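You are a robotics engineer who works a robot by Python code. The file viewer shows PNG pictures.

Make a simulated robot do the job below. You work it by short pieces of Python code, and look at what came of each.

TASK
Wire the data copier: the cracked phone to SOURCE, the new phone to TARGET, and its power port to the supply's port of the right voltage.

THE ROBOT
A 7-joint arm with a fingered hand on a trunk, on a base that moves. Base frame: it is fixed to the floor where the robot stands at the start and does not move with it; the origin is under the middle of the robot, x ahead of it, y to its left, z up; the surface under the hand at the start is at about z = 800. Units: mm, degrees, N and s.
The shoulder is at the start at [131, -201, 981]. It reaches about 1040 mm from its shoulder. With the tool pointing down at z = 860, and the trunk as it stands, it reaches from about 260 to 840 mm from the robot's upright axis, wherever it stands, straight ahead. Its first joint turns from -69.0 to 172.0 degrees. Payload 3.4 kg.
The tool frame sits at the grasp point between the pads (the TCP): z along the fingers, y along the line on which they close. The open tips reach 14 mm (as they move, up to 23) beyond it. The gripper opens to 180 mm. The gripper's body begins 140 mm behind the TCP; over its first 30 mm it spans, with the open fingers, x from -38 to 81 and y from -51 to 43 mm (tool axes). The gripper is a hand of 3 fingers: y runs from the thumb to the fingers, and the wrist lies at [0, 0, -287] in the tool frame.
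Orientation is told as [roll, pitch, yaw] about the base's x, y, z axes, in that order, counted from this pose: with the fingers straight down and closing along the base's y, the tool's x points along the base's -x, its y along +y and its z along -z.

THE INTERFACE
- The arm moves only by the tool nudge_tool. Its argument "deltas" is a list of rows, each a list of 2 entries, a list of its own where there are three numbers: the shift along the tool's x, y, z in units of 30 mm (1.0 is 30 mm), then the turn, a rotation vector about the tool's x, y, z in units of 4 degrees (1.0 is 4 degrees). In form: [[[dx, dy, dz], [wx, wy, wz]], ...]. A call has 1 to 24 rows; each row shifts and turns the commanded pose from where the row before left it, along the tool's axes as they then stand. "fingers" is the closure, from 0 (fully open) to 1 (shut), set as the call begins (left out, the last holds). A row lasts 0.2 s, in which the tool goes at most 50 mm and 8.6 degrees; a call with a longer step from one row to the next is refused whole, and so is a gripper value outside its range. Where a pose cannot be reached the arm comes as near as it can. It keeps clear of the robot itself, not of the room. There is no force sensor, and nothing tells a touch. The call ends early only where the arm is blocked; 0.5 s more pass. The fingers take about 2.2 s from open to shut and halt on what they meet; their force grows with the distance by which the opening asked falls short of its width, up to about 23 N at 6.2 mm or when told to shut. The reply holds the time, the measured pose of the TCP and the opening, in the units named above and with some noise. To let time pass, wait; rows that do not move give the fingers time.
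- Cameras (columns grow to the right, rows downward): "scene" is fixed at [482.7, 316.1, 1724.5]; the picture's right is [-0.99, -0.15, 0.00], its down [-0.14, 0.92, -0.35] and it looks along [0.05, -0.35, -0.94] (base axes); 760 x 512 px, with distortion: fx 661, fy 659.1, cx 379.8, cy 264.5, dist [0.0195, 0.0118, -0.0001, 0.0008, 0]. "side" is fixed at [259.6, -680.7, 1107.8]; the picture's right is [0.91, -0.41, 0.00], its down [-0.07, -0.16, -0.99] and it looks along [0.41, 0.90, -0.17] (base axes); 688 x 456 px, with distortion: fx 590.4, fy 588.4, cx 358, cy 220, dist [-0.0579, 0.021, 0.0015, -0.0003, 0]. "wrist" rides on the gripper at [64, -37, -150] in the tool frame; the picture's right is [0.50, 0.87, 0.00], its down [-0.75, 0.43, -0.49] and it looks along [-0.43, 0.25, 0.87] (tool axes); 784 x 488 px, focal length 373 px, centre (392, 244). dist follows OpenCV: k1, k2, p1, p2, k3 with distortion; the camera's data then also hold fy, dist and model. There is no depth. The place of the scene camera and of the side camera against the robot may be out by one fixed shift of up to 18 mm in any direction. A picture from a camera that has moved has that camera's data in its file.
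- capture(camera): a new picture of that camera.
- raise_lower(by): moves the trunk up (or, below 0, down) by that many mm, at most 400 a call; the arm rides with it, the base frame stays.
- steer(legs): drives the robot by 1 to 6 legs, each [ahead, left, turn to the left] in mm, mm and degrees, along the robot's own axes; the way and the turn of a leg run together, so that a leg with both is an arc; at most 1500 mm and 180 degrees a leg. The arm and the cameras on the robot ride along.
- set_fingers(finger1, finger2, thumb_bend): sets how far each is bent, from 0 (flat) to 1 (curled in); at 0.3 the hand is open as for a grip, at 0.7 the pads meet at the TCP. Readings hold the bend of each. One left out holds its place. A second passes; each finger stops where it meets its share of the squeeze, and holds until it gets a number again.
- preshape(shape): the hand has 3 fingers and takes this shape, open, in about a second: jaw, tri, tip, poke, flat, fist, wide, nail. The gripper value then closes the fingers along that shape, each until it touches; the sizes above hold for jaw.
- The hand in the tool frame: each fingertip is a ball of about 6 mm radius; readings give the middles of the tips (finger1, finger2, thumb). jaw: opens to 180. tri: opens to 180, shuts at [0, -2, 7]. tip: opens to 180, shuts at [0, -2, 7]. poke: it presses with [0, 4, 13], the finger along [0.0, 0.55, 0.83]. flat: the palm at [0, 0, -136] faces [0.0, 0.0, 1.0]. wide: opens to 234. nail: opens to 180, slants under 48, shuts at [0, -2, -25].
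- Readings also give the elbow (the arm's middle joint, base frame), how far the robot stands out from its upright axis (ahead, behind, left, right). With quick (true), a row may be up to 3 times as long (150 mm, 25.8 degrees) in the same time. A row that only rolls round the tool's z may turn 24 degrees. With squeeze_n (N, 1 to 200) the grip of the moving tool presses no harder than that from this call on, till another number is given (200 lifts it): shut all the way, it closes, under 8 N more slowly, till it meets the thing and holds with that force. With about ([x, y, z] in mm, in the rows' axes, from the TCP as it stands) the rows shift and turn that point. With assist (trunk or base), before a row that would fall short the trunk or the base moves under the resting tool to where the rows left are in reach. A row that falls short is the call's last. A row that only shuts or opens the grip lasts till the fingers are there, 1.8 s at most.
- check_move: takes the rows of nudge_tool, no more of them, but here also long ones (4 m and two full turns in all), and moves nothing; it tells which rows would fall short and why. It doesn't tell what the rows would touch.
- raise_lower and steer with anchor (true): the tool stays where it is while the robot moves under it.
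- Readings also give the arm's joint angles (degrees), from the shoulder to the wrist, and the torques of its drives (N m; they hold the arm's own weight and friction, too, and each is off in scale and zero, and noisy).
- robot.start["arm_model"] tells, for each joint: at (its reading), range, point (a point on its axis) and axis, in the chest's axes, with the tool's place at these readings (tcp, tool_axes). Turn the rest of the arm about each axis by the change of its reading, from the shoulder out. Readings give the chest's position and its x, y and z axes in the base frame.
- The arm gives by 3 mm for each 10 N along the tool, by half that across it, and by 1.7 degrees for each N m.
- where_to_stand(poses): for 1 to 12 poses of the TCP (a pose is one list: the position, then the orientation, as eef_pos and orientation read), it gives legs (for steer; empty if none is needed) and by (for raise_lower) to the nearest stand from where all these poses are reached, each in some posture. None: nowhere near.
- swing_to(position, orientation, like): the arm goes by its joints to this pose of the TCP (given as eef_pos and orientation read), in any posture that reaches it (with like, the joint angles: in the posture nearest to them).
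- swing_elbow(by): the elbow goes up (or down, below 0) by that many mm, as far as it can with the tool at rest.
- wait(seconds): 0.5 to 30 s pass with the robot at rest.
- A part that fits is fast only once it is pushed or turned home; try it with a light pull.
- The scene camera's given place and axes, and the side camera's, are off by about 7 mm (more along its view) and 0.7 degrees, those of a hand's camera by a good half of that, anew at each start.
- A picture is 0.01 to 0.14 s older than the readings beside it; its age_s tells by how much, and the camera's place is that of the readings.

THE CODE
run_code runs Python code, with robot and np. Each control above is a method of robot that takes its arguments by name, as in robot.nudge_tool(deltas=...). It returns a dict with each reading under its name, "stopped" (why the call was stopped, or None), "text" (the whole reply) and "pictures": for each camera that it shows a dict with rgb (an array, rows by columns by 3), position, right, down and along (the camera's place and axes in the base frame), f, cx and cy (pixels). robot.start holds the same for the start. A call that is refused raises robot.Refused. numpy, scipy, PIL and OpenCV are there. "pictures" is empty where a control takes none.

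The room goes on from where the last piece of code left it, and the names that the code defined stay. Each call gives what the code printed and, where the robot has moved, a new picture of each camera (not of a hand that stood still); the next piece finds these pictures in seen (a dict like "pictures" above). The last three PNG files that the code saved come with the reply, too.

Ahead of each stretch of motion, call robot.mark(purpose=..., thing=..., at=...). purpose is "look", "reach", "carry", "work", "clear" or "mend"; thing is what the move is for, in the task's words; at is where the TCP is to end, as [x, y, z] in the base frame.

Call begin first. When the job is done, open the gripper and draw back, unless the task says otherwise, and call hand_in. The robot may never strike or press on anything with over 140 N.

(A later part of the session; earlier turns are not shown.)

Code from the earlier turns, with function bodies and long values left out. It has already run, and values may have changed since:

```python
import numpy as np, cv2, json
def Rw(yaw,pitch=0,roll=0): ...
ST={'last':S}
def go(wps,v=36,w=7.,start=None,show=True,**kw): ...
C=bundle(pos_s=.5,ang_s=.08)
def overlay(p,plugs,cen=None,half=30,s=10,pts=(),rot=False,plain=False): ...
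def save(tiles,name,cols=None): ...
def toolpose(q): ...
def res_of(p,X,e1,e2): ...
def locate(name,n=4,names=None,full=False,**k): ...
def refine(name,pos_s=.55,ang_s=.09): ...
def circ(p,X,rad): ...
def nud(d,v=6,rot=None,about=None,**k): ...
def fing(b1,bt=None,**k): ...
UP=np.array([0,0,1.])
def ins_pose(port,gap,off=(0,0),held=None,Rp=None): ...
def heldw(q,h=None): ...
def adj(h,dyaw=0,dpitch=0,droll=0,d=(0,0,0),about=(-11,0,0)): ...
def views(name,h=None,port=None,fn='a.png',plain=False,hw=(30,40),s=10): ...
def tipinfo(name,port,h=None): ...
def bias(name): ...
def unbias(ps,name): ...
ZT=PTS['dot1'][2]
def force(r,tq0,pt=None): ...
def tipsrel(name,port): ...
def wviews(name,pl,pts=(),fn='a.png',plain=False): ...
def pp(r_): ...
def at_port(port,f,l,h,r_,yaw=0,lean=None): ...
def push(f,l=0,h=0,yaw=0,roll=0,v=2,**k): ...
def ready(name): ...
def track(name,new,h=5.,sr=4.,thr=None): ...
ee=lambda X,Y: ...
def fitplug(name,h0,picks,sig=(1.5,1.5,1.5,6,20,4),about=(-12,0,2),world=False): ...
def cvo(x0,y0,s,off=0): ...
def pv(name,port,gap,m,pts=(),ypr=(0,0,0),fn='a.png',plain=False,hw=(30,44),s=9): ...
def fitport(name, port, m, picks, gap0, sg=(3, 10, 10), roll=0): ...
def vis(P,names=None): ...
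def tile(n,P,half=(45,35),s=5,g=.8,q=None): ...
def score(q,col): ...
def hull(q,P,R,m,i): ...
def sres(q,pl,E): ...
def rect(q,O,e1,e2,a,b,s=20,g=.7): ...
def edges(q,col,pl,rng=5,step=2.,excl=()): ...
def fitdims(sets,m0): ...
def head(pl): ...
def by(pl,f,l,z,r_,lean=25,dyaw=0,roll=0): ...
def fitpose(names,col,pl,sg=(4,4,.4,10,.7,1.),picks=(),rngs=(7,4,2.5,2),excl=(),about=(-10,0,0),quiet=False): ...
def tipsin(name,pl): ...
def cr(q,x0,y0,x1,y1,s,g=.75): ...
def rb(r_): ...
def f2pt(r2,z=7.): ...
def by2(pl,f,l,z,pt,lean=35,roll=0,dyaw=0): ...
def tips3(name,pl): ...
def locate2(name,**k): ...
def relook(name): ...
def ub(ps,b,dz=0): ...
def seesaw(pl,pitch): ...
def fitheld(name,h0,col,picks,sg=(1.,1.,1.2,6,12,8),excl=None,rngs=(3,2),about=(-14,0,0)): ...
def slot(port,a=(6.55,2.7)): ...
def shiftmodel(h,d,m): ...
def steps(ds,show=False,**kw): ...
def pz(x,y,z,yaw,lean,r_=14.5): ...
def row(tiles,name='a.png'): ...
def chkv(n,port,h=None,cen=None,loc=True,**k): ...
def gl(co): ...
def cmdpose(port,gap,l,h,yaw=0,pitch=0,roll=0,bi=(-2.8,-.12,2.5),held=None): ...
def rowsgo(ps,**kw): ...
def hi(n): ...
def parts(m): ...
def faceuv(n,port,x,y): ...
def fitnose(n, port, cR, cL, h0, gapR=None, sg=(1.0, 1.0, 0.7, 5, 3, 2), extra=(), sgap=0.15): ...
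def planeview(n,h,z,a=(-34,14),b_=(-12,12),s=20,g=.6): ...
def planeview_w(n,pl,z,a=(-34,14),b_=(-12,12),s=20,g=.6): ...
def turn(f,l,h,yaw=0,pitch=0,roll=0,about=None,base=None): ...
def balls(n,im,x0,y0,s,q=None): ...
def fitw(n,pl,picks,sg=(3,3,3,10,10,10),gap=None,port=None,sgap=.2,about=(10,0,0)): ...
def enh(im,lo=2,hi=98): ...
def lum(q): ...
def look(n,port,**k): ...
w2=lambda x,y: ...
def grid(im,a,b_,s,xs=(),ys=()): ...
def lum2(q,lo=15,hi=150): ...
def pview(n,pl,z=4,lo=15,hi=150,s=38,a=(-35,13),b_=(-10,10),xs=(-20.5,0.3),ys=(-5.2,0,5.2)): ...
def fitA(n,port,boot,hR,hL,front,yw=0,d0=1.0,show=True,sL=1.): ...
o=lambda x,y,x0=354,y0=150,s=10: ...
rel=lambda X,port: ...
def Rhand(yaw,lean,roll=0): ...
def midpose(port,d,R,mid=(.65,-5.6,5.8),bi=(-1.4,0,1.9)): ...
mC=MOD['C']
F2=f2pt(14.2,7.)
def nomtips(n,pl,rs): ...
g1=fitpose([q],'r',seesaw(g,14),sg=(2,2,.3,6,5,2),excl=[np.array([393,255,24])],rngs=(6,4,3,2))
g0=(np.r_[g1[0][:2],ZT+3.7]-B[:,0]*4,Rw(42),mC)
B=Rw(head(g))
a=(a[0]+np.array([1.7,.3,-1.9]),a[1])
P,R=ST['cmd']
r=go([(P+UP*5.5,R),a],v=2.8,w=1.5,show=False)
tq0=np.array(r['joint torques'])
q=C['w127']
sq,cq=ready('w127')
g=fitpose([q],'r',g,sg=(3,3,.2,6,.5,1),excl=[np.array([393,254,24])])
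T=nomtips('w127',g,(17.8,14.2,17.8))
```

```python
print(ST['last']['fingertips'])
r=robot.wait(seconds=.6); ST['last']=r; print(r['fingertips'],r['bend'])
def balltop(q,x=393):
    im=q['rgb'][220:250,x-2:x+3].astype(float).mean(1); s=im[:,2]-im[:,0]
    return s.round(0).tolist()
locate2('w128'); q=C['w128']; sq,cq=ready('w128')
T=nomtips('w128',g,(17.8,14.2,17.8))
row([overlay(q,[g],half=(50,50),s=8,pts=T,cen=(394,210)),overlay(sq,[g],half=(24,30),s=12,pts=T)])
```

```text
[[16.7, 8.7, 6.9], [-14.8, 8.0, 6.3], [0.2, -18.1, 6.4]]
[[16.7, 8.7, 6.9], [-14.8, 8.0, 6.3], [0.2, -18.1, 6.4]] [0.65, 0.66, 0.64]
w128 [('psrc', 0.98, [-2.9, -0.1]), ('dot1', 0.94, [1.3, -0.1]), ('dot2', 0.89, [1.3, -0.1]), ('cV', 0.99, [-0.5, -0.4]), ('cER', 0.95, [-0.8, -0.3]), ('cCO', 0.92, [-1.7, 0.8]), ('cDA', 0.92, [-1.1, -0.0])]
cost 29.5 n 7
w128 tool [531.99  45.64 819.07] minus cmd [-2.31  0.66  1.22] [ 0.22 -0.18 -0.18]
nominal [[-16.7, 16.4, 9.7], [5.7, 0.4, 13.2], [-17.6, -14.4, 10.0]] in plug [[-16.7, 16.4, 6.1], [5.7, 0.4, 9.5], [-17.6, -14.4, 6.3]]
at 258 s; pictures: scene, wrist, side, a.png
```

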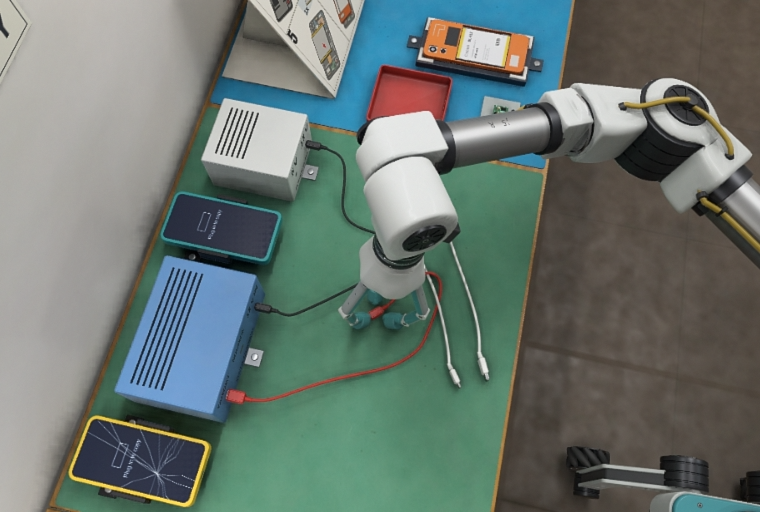

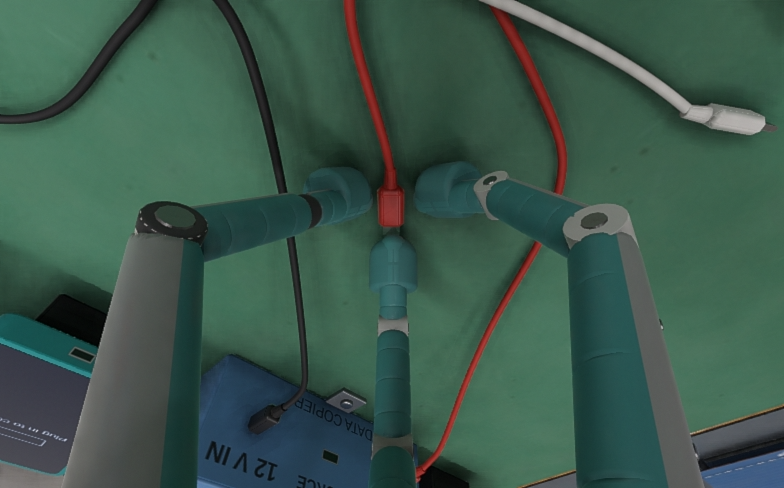

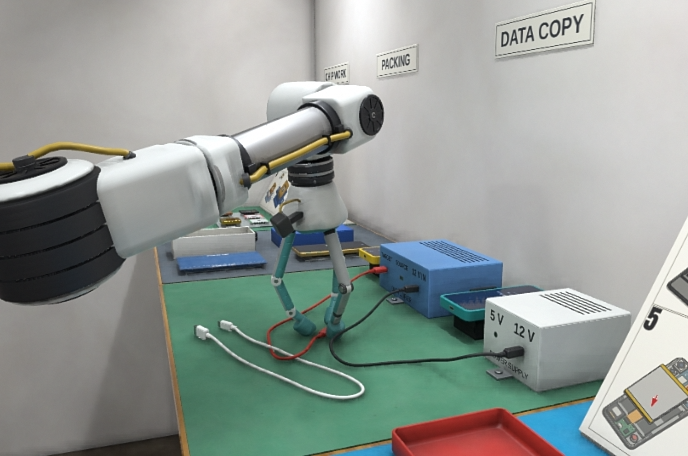

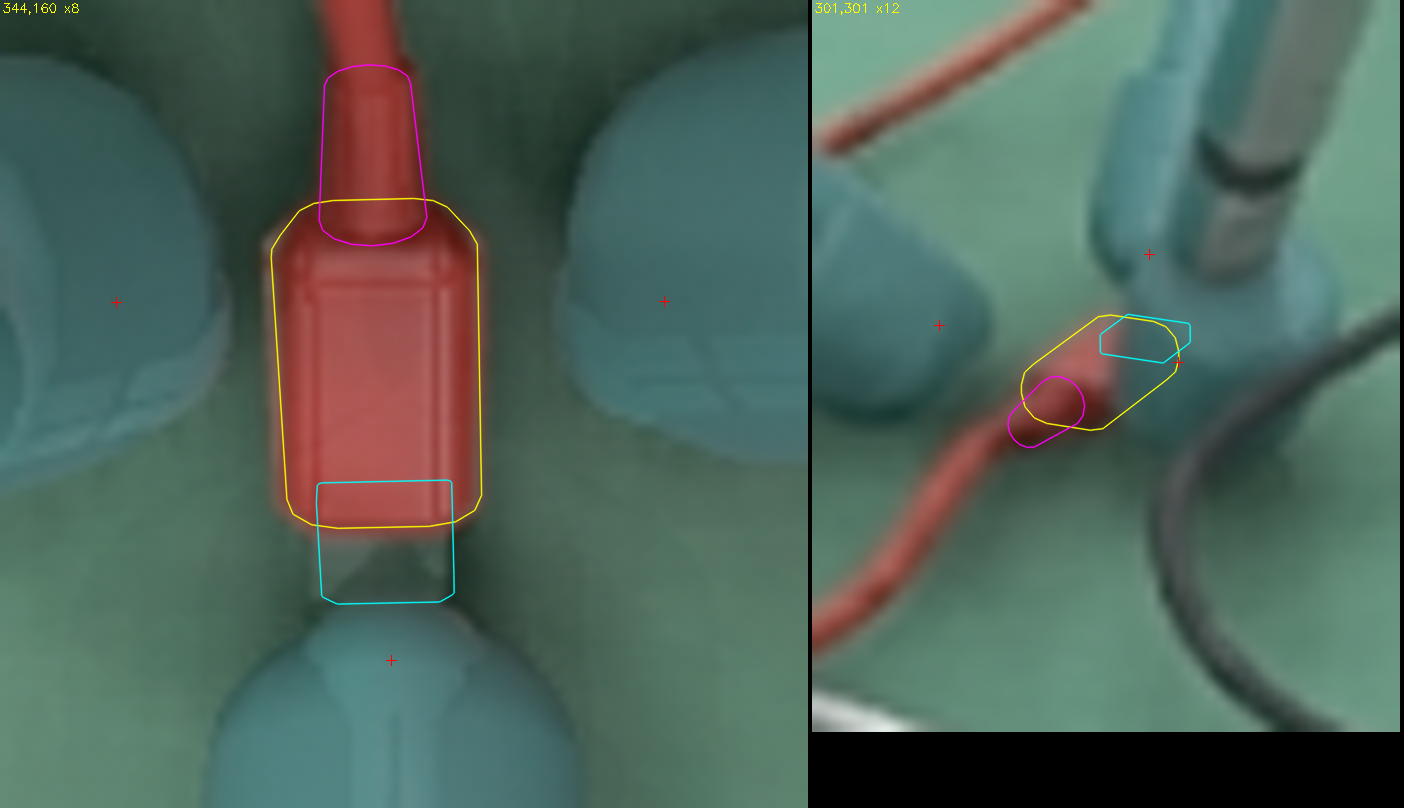

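```python
r=robot.set_fingers(finger2=0.671); ST['last']=r; print(r['fingertips'],r['bend'])
locate2('w129'); q=C['w129']; sq,cq=ready('w129')
T=nomtips('w129',g,(17.8,13.7,17.8))
row([overlay(q,[g],half=(50,50),s=8,pts=T,cen=(394,210)),overlay(sq,[g],half=(24,30),s=12,pts=T)])
```

```text
[[16.7, 8.7, 6.9], [-11.9, 6.8, 7.6], [0.2, -18.1, 6.4]] [0.65, 0.67, 0.64]
w129 [('psrc', 0.98, [-2.9, -0.1]), ('dot1', 0.95, [1.3, 0.0]), ('dot2', 0.89, [1.3, -0.1]), ('cV', 0.99, [-0.5, -0.4]), ('cER', 0.95, [-0.8, -0.3]), ('cCO', 0.92, [-1.6, 0.8]), ('cDA', 0.92, [-1.1, -0.0])]
cost 29.4 n 7
w129 tool [531.99  45.74 819.06] minus cmd [-2.31  0.76  1.21] [ 0.21 -0.18 -0.18]
nominal [[-16.6, 16.5, 9.7], [5.3, 0.5, 13.1], [-17.5, -14.3, 10.0]] in plug [[-16.6, 16.5, 6.0], [5.3, 0.4, 9.4], [-17.5, -14.3, 6.3]]
at 259 s; pictures: scene, wrist, side, a.png
```

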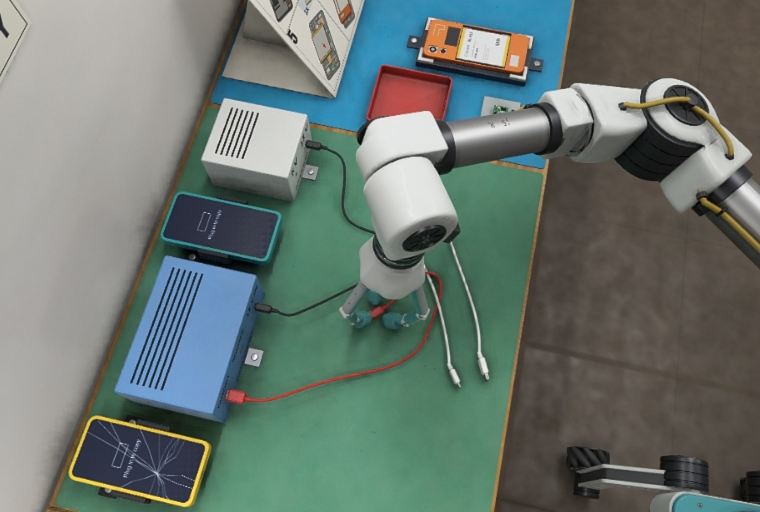

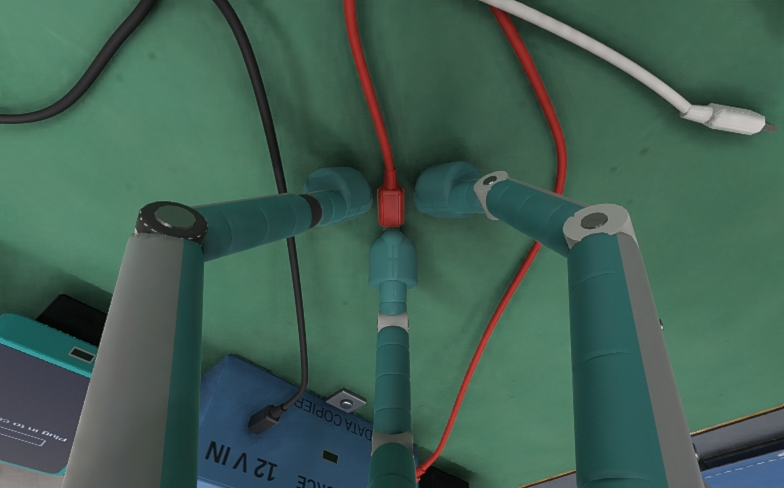

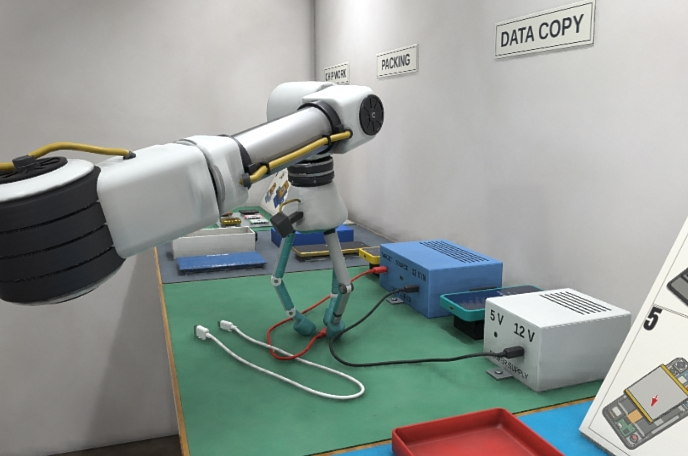

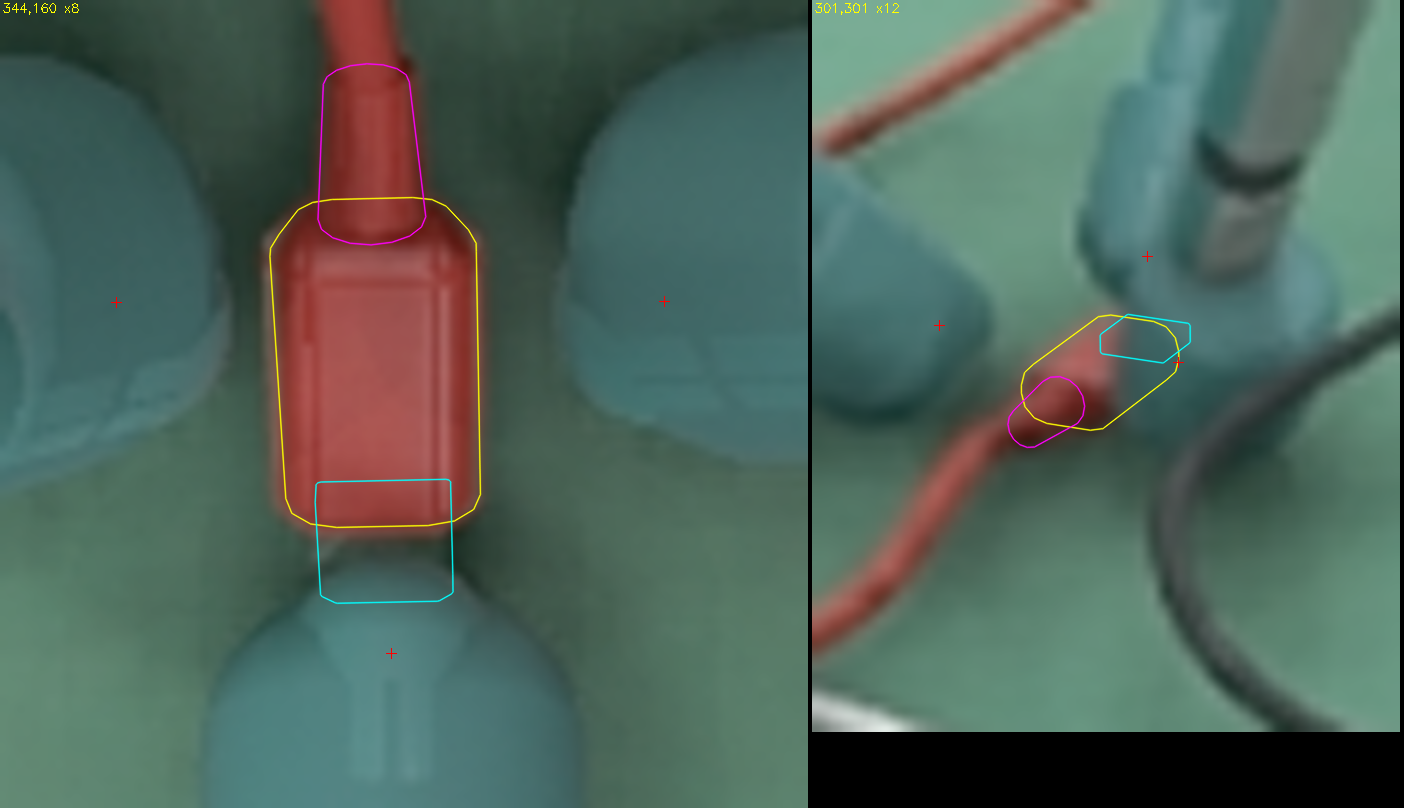

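```python
B=Rw(head(g))
r=nud(B@[.3,-.8,-2.9],v=1.5,show=False); print(force(r,tq0),r['fingertips'])
locate2('w130'); q=C['w130']; sq,cq=ready('w130')
g1=fitpose([q],'r',seesaw(g,11),sg=(2,2,.3,6,5,2),excl=[np.array([393,255,24])],rngs=(6,4,3,2))
T=nomtips('w130',g1,(17.8,13.7,17.8)); nomtips('w130',g1,(11,13.7,11))
row([overlay(q,[g1],half=(50,50),s=8,pts=T,cen=(394,210)),overlay(q,[g1],half=(26,42),s=10,plain=True),overlay(sq,[g1],half=(24,30),s=12,pts=T)])
```

```text
rows 5 err [0.43 0.29 2.35] [ 0.16 -0.2  -0.2 ]
[-0.46 -0.94 -1.37] [[16.7, 8.7, 6.9], [-10.9, 6.7, 7.8], [0.2, -18.1, 6.4]]
w130 [('psrc', 0.98, [-3.1, -0.4]), ('dot1', 0.95, [1.0, -1.1]), ('dot2', 0.89, [0.9, -1.2]), ('cER', 0.95, [-1.1, -0.6]), ('cCO', 0.92, [-1.8, 0.5]), ('cDA', 0.92, [-1.2, -0.4])]
cost 25.1 n 6
w130 tool [533.82  45.28 818.19] minus cmd [-1.25  0.67  3.23] [ 0.2  -0.25 -0.11]
dx [-0.64 -0.12 -0.   -0.94 -1.7  -0.02] P [539.63  51.33 804.91] ypr [42.54  9.3  -0.02] n [38] rms [0.24] picks [] sd [0.38 0.1  0.3  0.84 3.17 1.96]
nominal [[-16.0, 14.9, 8.8], [6.2, -0.7, 12.2], [-16.3, -15.9, 9.1]] in plug [[-16.6, 14.9, 2.3], [4.8, -0.7, 9.2], [-17.0, -15.9, 2.5]]
nominal [[-12.7, 9.0, 9.4], [6.2, -0.7, 12.2], [-12.9, -10.1, 9.6]] in plug [[-13.4, 9.0, 3.4], [4.8, -0.7, 9.2], [-13.7, -10.1, 3.5]]
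at 260 s; pictures: scene, wrist, side, a.png
```

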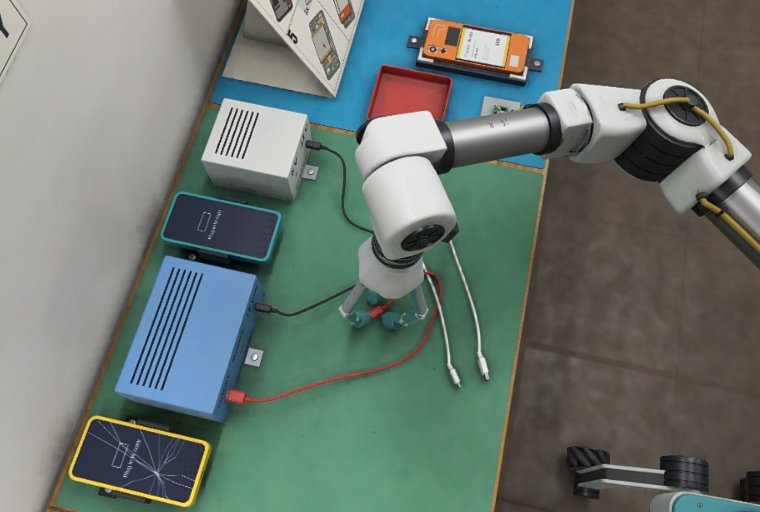

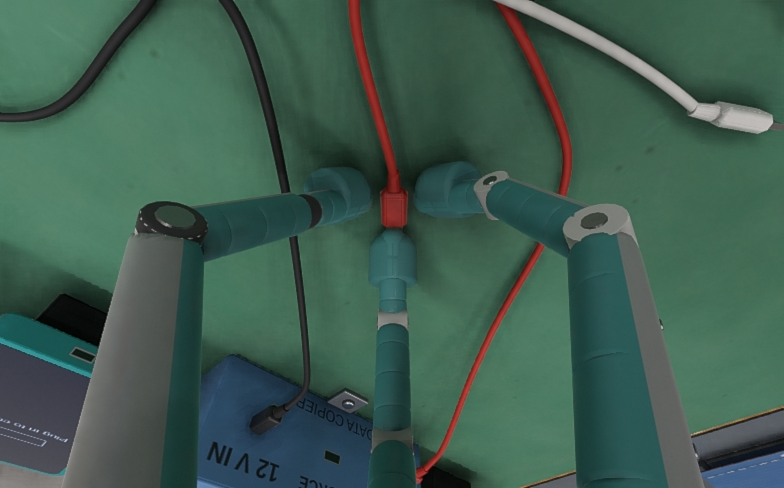

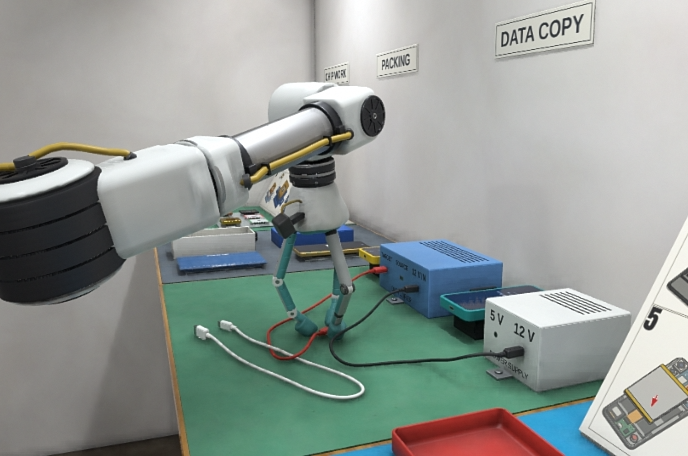

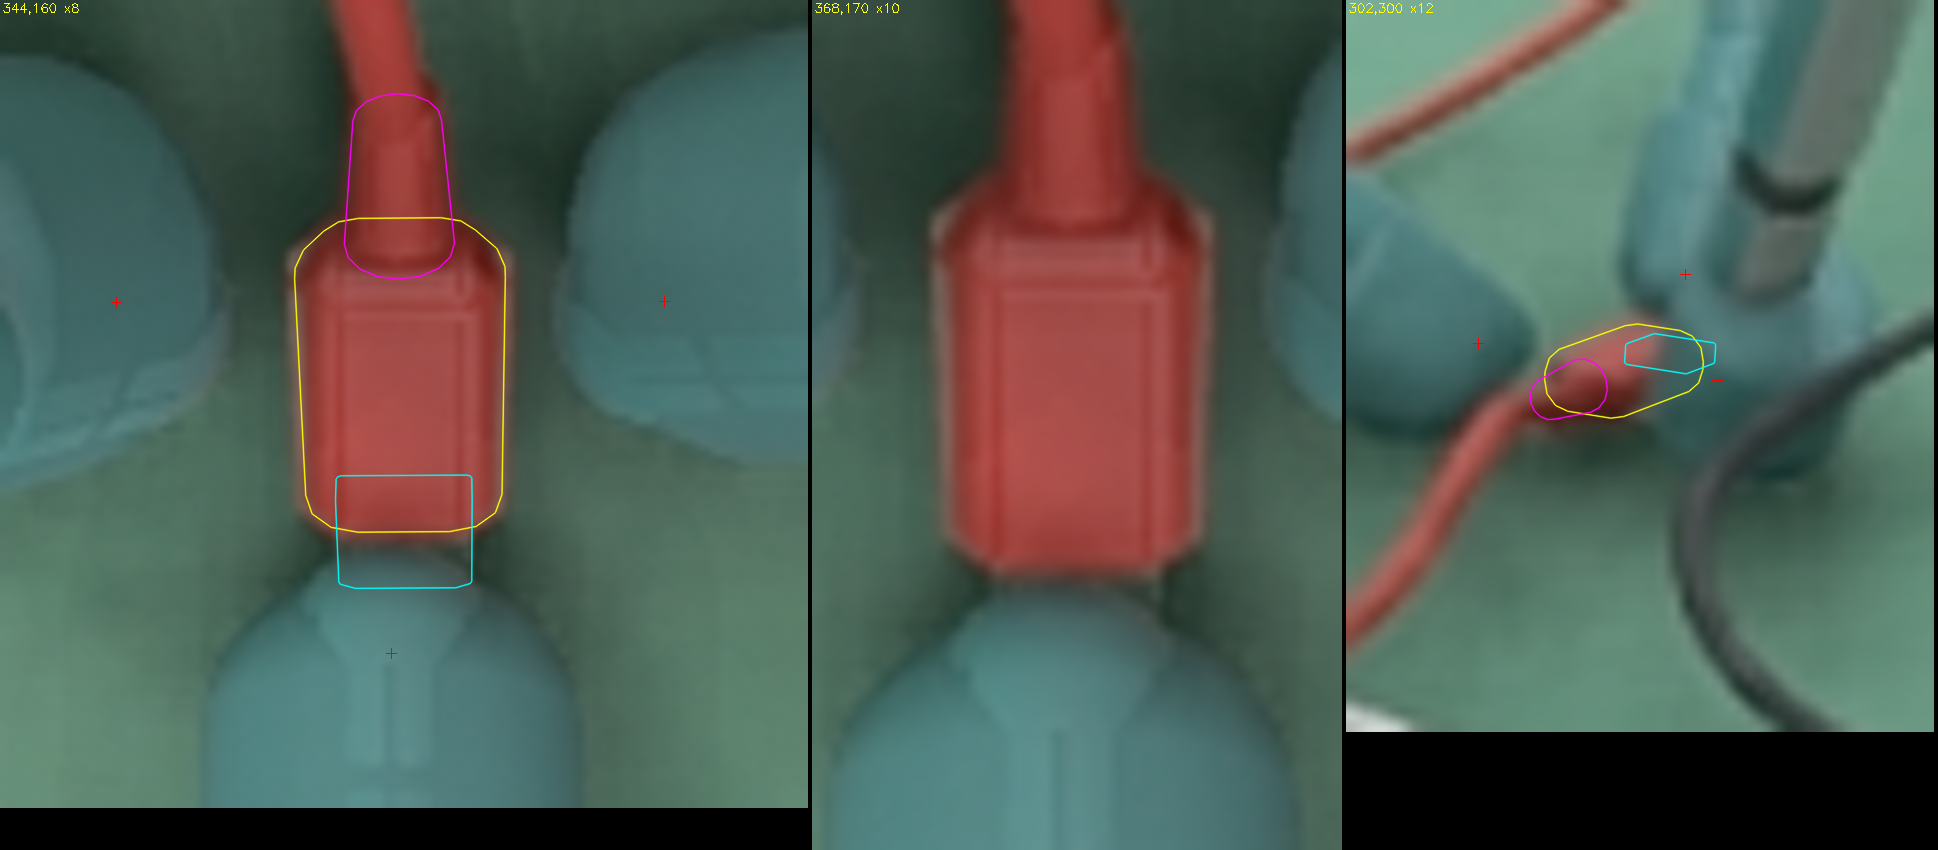

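```python
ims=[]
for n,P_,hd,p0 in [('w118',(542.88,69.32),54.1,13),('w122',(534.0,56.72),49.84,12),('w130',(539.63,51.33),42.54,9)]:
    s_,_=ready(n); gg=seesaw((np.r_[P_,0],Rw(hd),mC),p0)
    gg=fitpose([C[n],s_],'r',gg,sg=(2,2,.3,6,6,2),excl=[np.array([393,256,24])],rngs=(3,2,2))
    ims.append(overlay(s_,[gg],half=(14,12),s=22))
    ims.append(overlay(s_,[gg],half=(14,12),s=22,plain=True))
save([ims[i] for i in (0,2,4,1,3,5)],'a.png',3)
```

```text
dx [-0.76  0.    0.02  0.1  -1.03 -0.28] P [542.93  69.41 804.78] ypr [54.13 11.97 -0.29] n [39, 1] rms [0.3, 0.0] picks [] sd [0.34 0.11 0.3  0.81 2.85 1.85]
dx [-0.79  0.01  0.    0.01  0.42 -0.18] P [533.98  56.69 804.53] ypr [49.81 12.42 -0.18] n [36, 1] rms [0.23, 0.0] picks [] sd [0.4  0.11 0.3  0.82 3.87 1.8 ]
dx [-0.43 -0.    0.04  0.22 -0.46 -0.28] P [539.73  51.46 804.76] ypr [42.72  8.54 -0.28] n [37, 1] rms [0.23, 0.0] picks [] sd [0.39 0.1  0.3  0.78 3.54 1.99]
at 260 s; pictures: a.png
```

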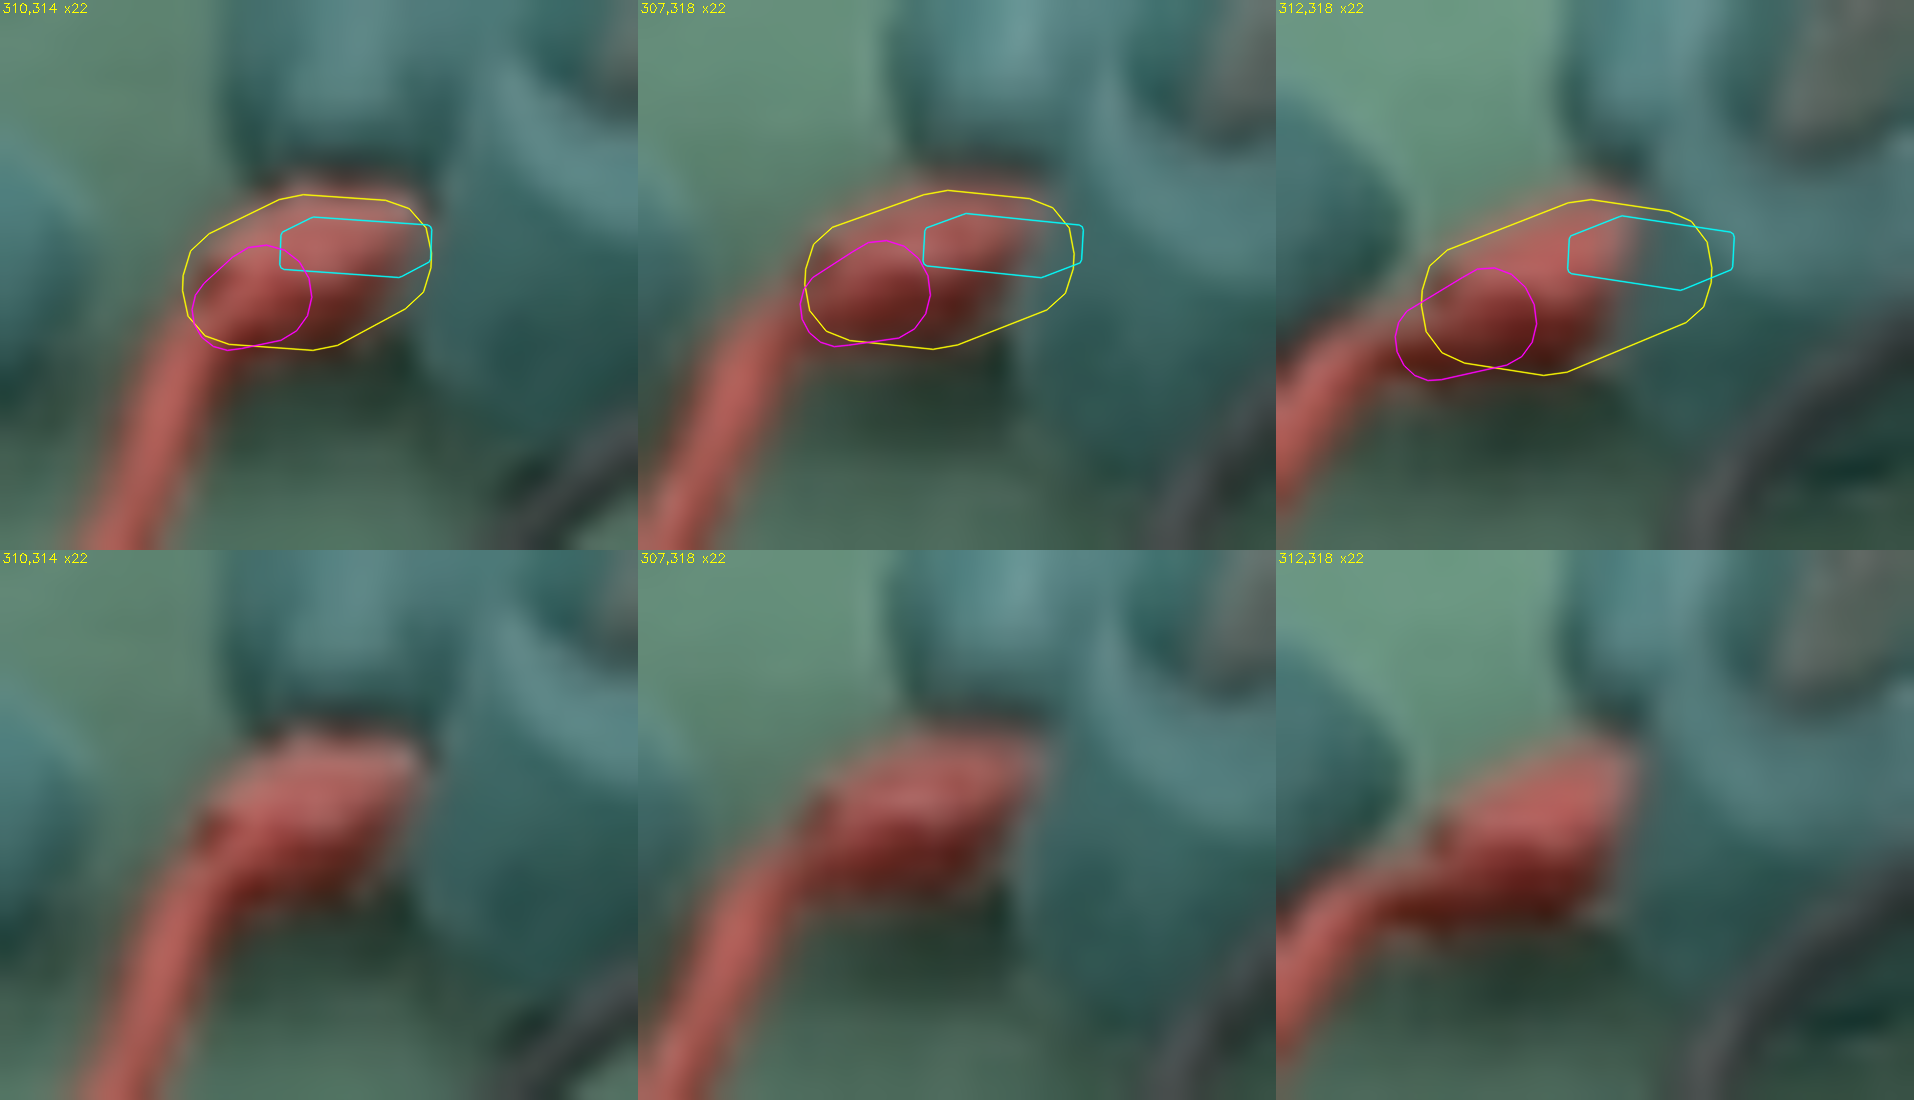

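```python
P,R=ST['cmd']; cpt=f2pt(13,7.5); Q=B@Rw(0,-2.6,0)@B.T@R
r=go([(P+R@cpt-Q@cpt+B@[-.2,.3,-.2],Q)],v=1.5,w=.9,show=False); print(force(r,tq0),r['fingertips'])
locate2('w131'); q=C['w131']; sq,cq=ready('w131')
g1=fitpose([q],'r',seesaw(g,11),sg=(2,2,.3,6,4,2),excl=[np.array([393,255,24])],rngs=(6,4,3,2))
T=nomtips('w131',g1,(17.8,13,17.8)); nomtips('w131',g1,(13.5,13,13.5))
row([overlay(q,[g1],half=(50,50),s=8,pts=T,cen=(394,210)),overlay(q,[g1],half=(26,42),s=10,plain=True),overlay(sq,[g1],half=(14,14),s=22)])
```

```text
rows 5 err [-1.64 -2.22  1.58] [ 0.19  0.23 -0.38]
[ 0.17  0.23 -1.97] [[13.5, 8.3, 7.4], [-10.4, 6.2, 6.6], [-0.3, -16.9, 6.9]]
w131 [('psrc', 0.98, [-3.5, 0.2]), ('dot1', 0.94, [0.6, -0.5]), ('dot2', 0.9, [0.7, -0.6]), ('cV', 0.99, [-1.3, -0.0]), ('c12', 0.97, [-1.3, -0.1]), ('cER', 0.94, [-1.5, 0.0]), ('cCO', 0.9, [-2.3, 1.0]), ('cDA', 0.92, [-1.7, 0.2])]
cost 27.1 n 8
w131 tool [531.87  43.72 816.59] minus cmd [-2.67 -0.8   2.47] [ 0.22  0.22 -0.15]
dx [-0.48 -0.97 -0.05 -0.24 -0.04 -0.03] P [540.21  50.87 804.57] ypr [43.24 10.96 -0.03] n [26] rms [0.51] picks [] sd [1.02 0.63 0.3  5.3  3.91 2.  ]
nominal [[-18.1, 16.1, 7.0], [3.1, 0.1, 11.1], [-18.8, -14.7, 7.1]] in plug [[-18.4, 16.1, -0.0], [1.6, 0.1, 8.0], [-19.1, -14.7, -0.1]]
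nominal [[-16.0, 12.3, 7.4], [3.1, 0.1, 11.1], [-16.6, -11.1, 7.5]] in plug [[-16.5, 12.3, 0.8], [1.6, 0.1, 8.0], [-17.1, -11.1, 0.7]]
at 262 s; pictures: scene, wrist, side, a.png
```

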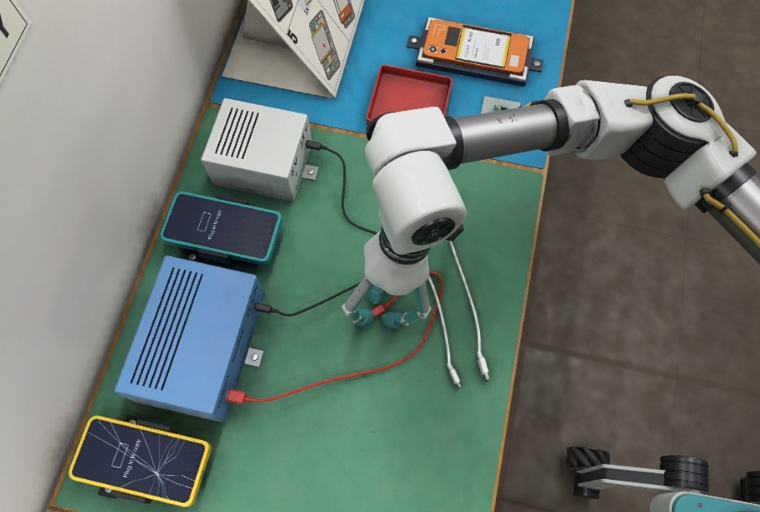

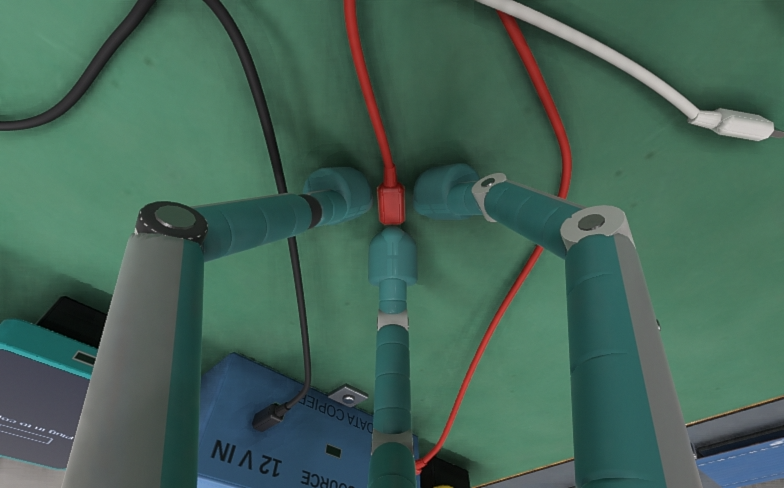

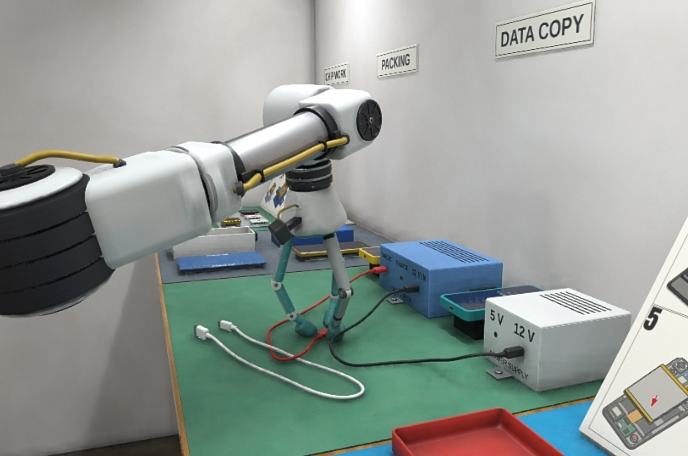

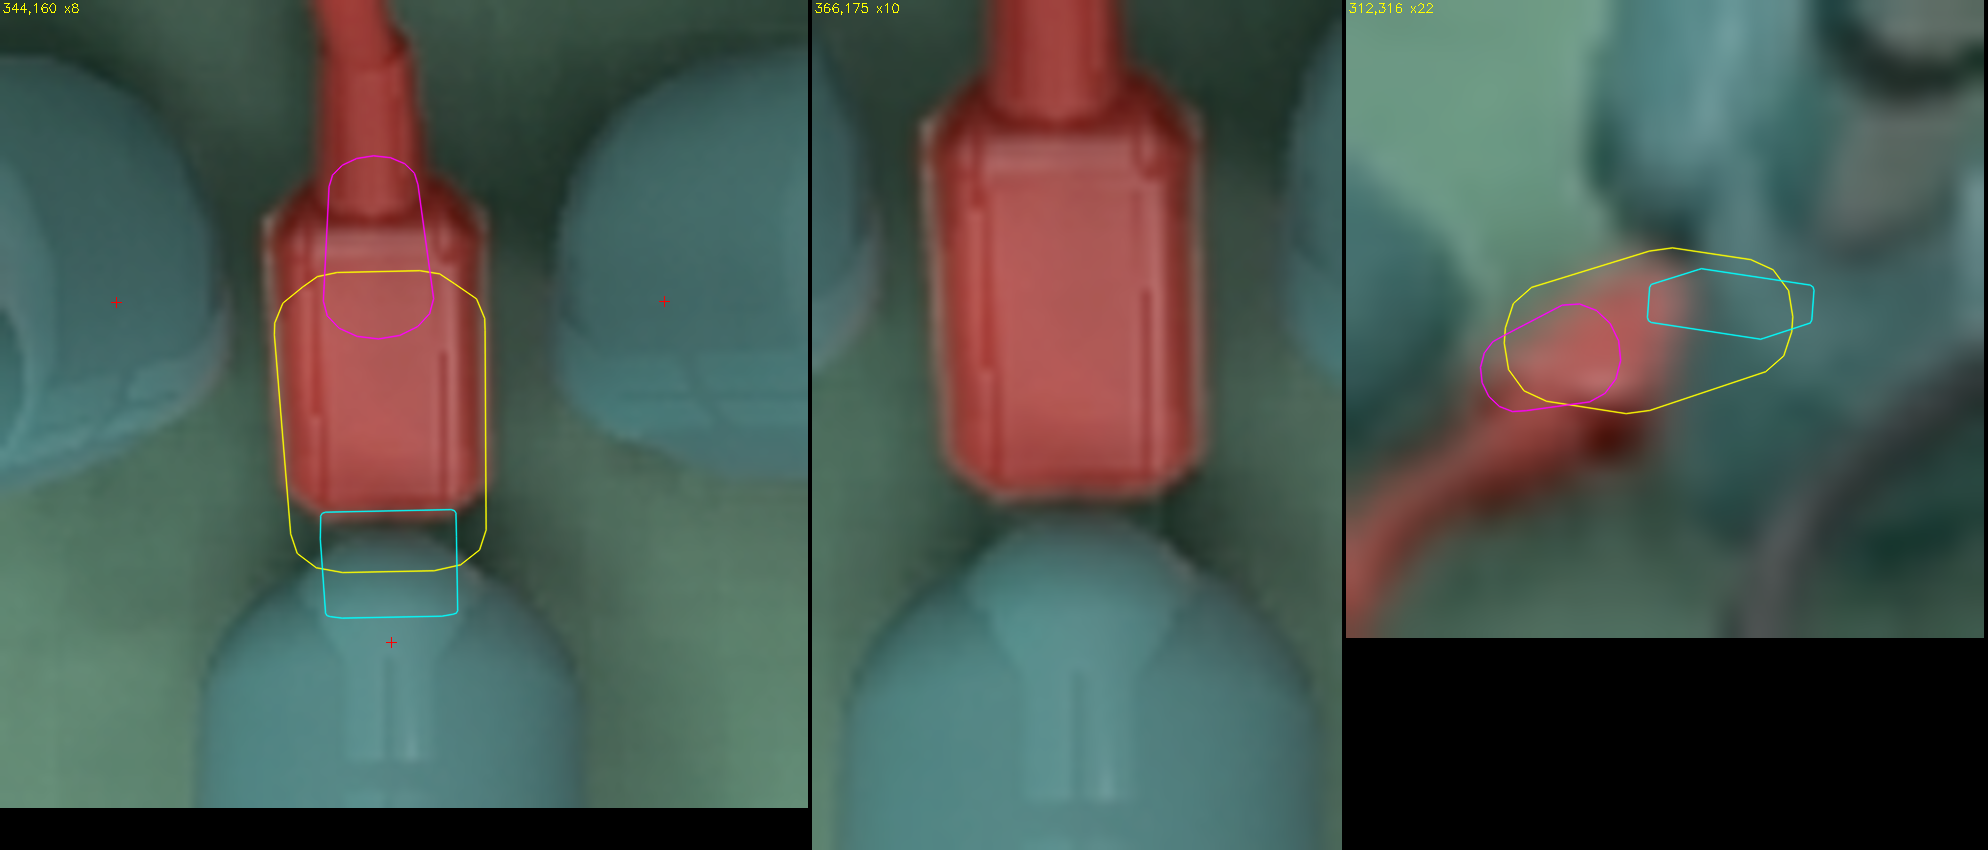

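```python
P,R=ST['cmd']; cpt=f2pt(-9,7.); Q=B@Rw(0,2.2,0)@B.T@R
r=go([(P+R@cpt-Q@cpt+B@[-.3,-.3,-.6],Q)],v=1.5,w=.8,show=False); print(force(r,tq0),r['fingertips'])
locate2('w132'); q=C['w132']; sq,cq=ready('w132')
g=(np.r_[g1[0][:2],ZT+3.7]-B[:,0]*2.5,Rw(43),mC)
g1=fitpose([q],'r',seesaw(g,9),sg=(3,2,.3,6,5,2),excl=[np.array([393,255,24])],rngs=(7,5,3,2))
T=nomtips('w132',g1,(17.8,13,17.8)); nomtips('w132',g1,(13.5,13,13.5))
row([overlay(q,[g1],half=(50,50),s=8,pts=T,cen=(394,210)),overlay(q,[g1],half=(26,42),s=10,plain=True),overlay(sq,[g1],half=(14,14),s=22)])
```

```text
rows 5 err [ 0.54 -1.72  3.68] [ 0.02 -0.08  0.12]
[-1.05  1.77 -6.54] [[13.9, 9.1, 6.6], [-11.3, 7.7, 7.7], [0.7, -16.5, 9.2]]
w132 [('psrc', 0.98, [-3.4, 0.0]), ('dot1', 0.95, [1.0, -0.7]), ('dot2', 0.9, [1.1, -0.8]), ('cER', 0.95, [-1.3, -0.1]), ('cCO', 0.91, [-2.1, 0.9]), ('cDA', 0.91, [-1.6, 0.1])]
cost 25.4 n 6
w132 tool [533.64  43.4  817.55] minus cmd [-1.13 -0.92  4.33] [ 0.   -0.12  0.29]
dx [ 0.04 -2.36 -0.01  3.42 14.21 -0.  ] P [539.56  47.77 802.25] ypr [46.42 23.21 -0.  ] n [29] rms [0.45] picks [] sd [0.56 0.14 0.3  1.04 3.97 1.95]
nominal [[-13.9, 17.1, 8.2], [6.6, 0.2, 11.5], [-16.1, -13.6, 8.5]] in plug [[-15.5, 17.1, 0.9], [2.0, 0.2, 12.1], [-17.7, -13.6, 0.3]]
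nominal [[-12.0, 13.3, 8.5], [6.6, 0.2, 11.5], [-13.7, -10.0, 8.7]] in plug [[-13.9, 13.3, 1.9], [2.0, 0.2, 12.1], [-15.6, -10.0, 1.5]]
at 264 s; pictures: scene, wrist, side, a.png
```

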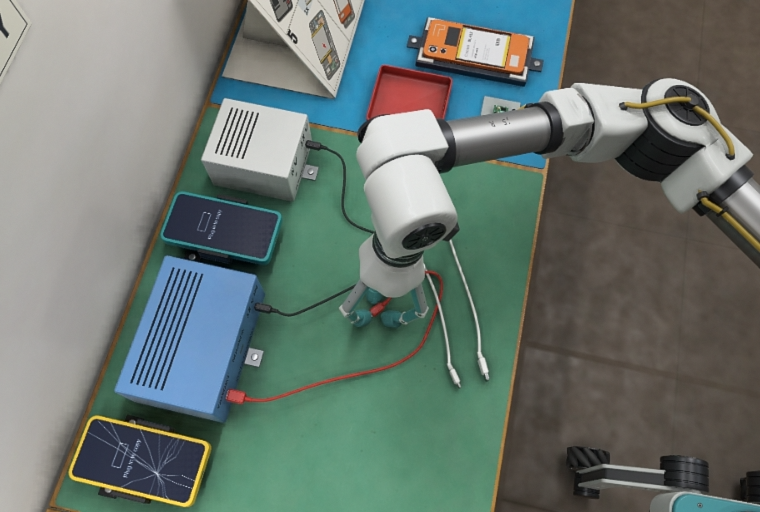

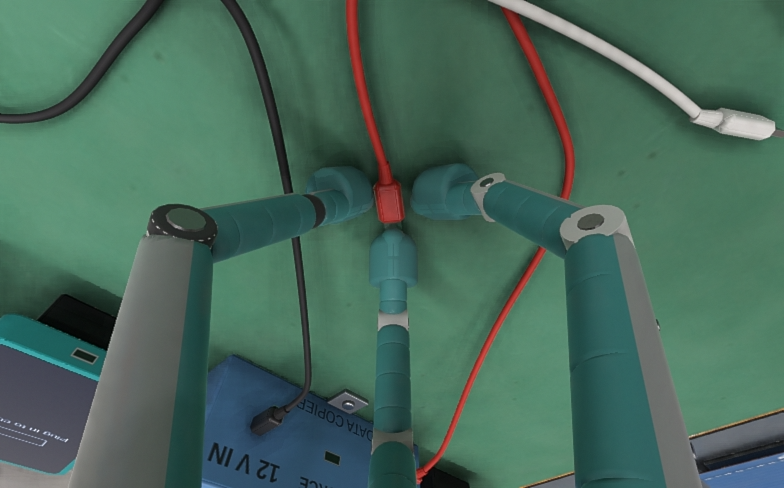

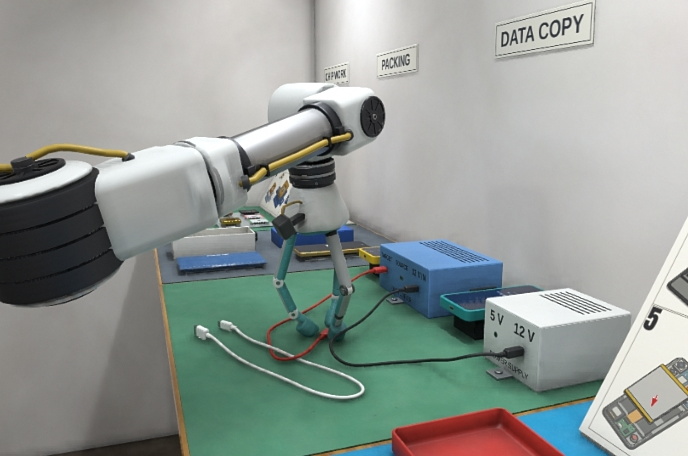

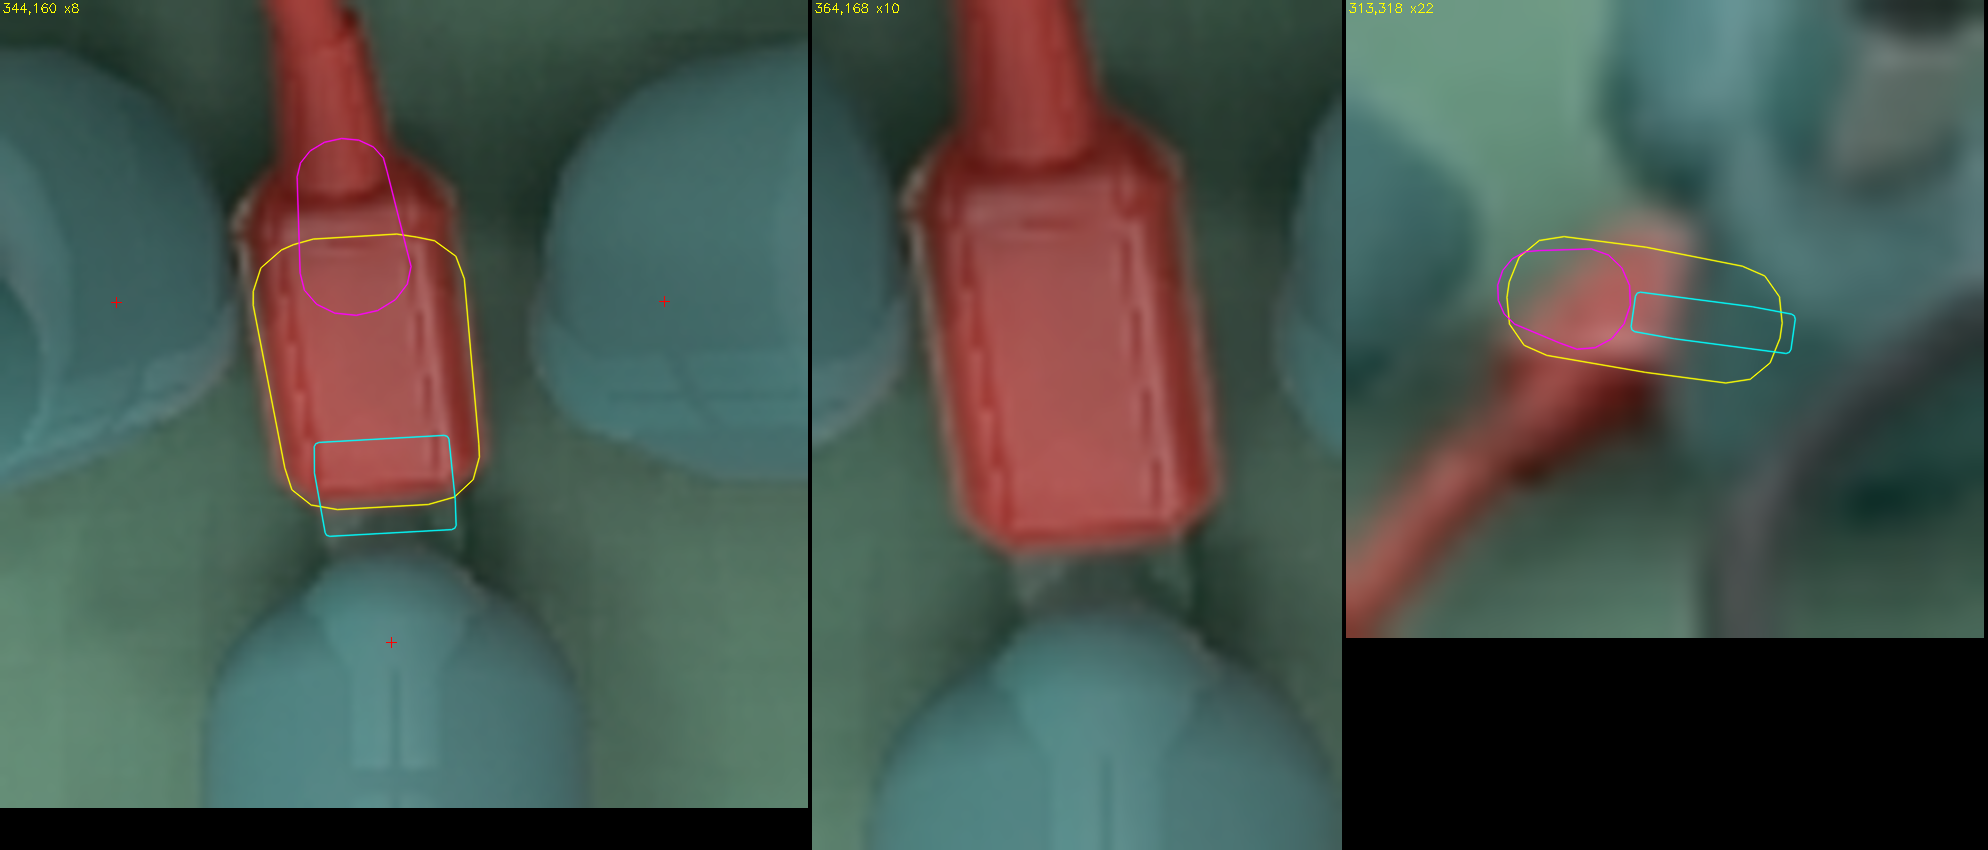

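```python
g0=(np.array([538.5,47.5,ZT+3.7]),Rw(48),mC)
g=fitpose([q],'r',g0,sg=(4,3,.2,6,.5,1),excl=[np.array([393,252,24]),np.array([350,198,24])],rngs=(6,4,3,2))
B=Rw(head(g)); F2=f2pt(15.5,7.); bi=np.array([2.2,-.1,-1.6])
def hov(g,f,l,h,lean=5.5): a=by2(g,f,l,h,F2,lean=lean,roll=-.3); return a[0]+bi,a[1]
P,R=ST['cmd']
robot.mark(purpose='mend',thing='red data cable, small plug: tip its rear up again',at=hov(g,6.4,0,9.7)[0].round(0).tolist())
r=go([(P+UP*8,R),hov(g,4.5,-2.6,19.5)],v=4,w=2.,show=False)
r=robot.set_fingers(finger1=0.656,thumb_bend=0.656,finger2=0.663); ST['last']=r; print(r['fingertips'])
r=go([hov(g,5.7,-1.0,13.6)],v=2.2,show=False); tq0=np.array(r['joint torques'])
locate2('w133'); q=C['w133']; sq,cq=ready('w133')
g=fitpose([q],'r',g,sg=(3,3,.2,6,.5,1),excl=[np.array([393,255,24])]); T=nomtips('w133',g,(17.5,15.5,17.5))
row([overlay(q,[g],half=(50,50),s=8,pts=T,cen=(394,210)),overlay(sq,[g],half=(24,30),s=12,pts=T)])
```

```text
dx [-0.44 -0.55 -0.    1.02  0.01  0.02] P [538.48  46.92 804.69] ypr [49.02  0.01  0.02] n [41] rms [0.35] picks [] sd [0.37 0.1  0.2  0.7  0.5  1.  ]
rows 8 err [-1.91  1.02  0.12] [ 0.12  0.27 -0.41]
[[15.4, 8.9, 8.2], [-14.1, 7.5, 6.6], [-0.4, -17.6, 7.4]]
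rows 5 err [-1.79  0.17  0.92] [ 0.12  0.27 -0.41]
w133 [('dot1', 0.94, [-0.1, -0.7]), ('cER', 0.94, [-0.1, -2.0]), ('cCO', 0.91, [-0.7, -1.1]), ('cDA', 0.92, [-0.0, -2.0])]
cost 6.8 n 4
w133 tool [532.48  38.81 820.54] minus cmd [-2.12  0.47  2.06] [ 0.22  0.11 -0.28]
dx [ 0.28  0.02 -0.   -0.75  0.01 -0.03] P [538.75  47.06 804.69] ypr [48.27  0.02 -0.01] n [40] rms [0.36] picks [] sd [0.4  0.1  0.2  0.72 0.5  1.  ]
nominal [[-18.5, 14.3, 11.7], [5.8, -0.7, 14.1], [-18.2, -16.0, 11.7]] in plug [[-18.5, 14.3, 8.0], [5.8, -0.7, 10.4], [-18.2, -16.0, 8.0]]
at 268 s; pictures: scene, wrist, side, a.png
```

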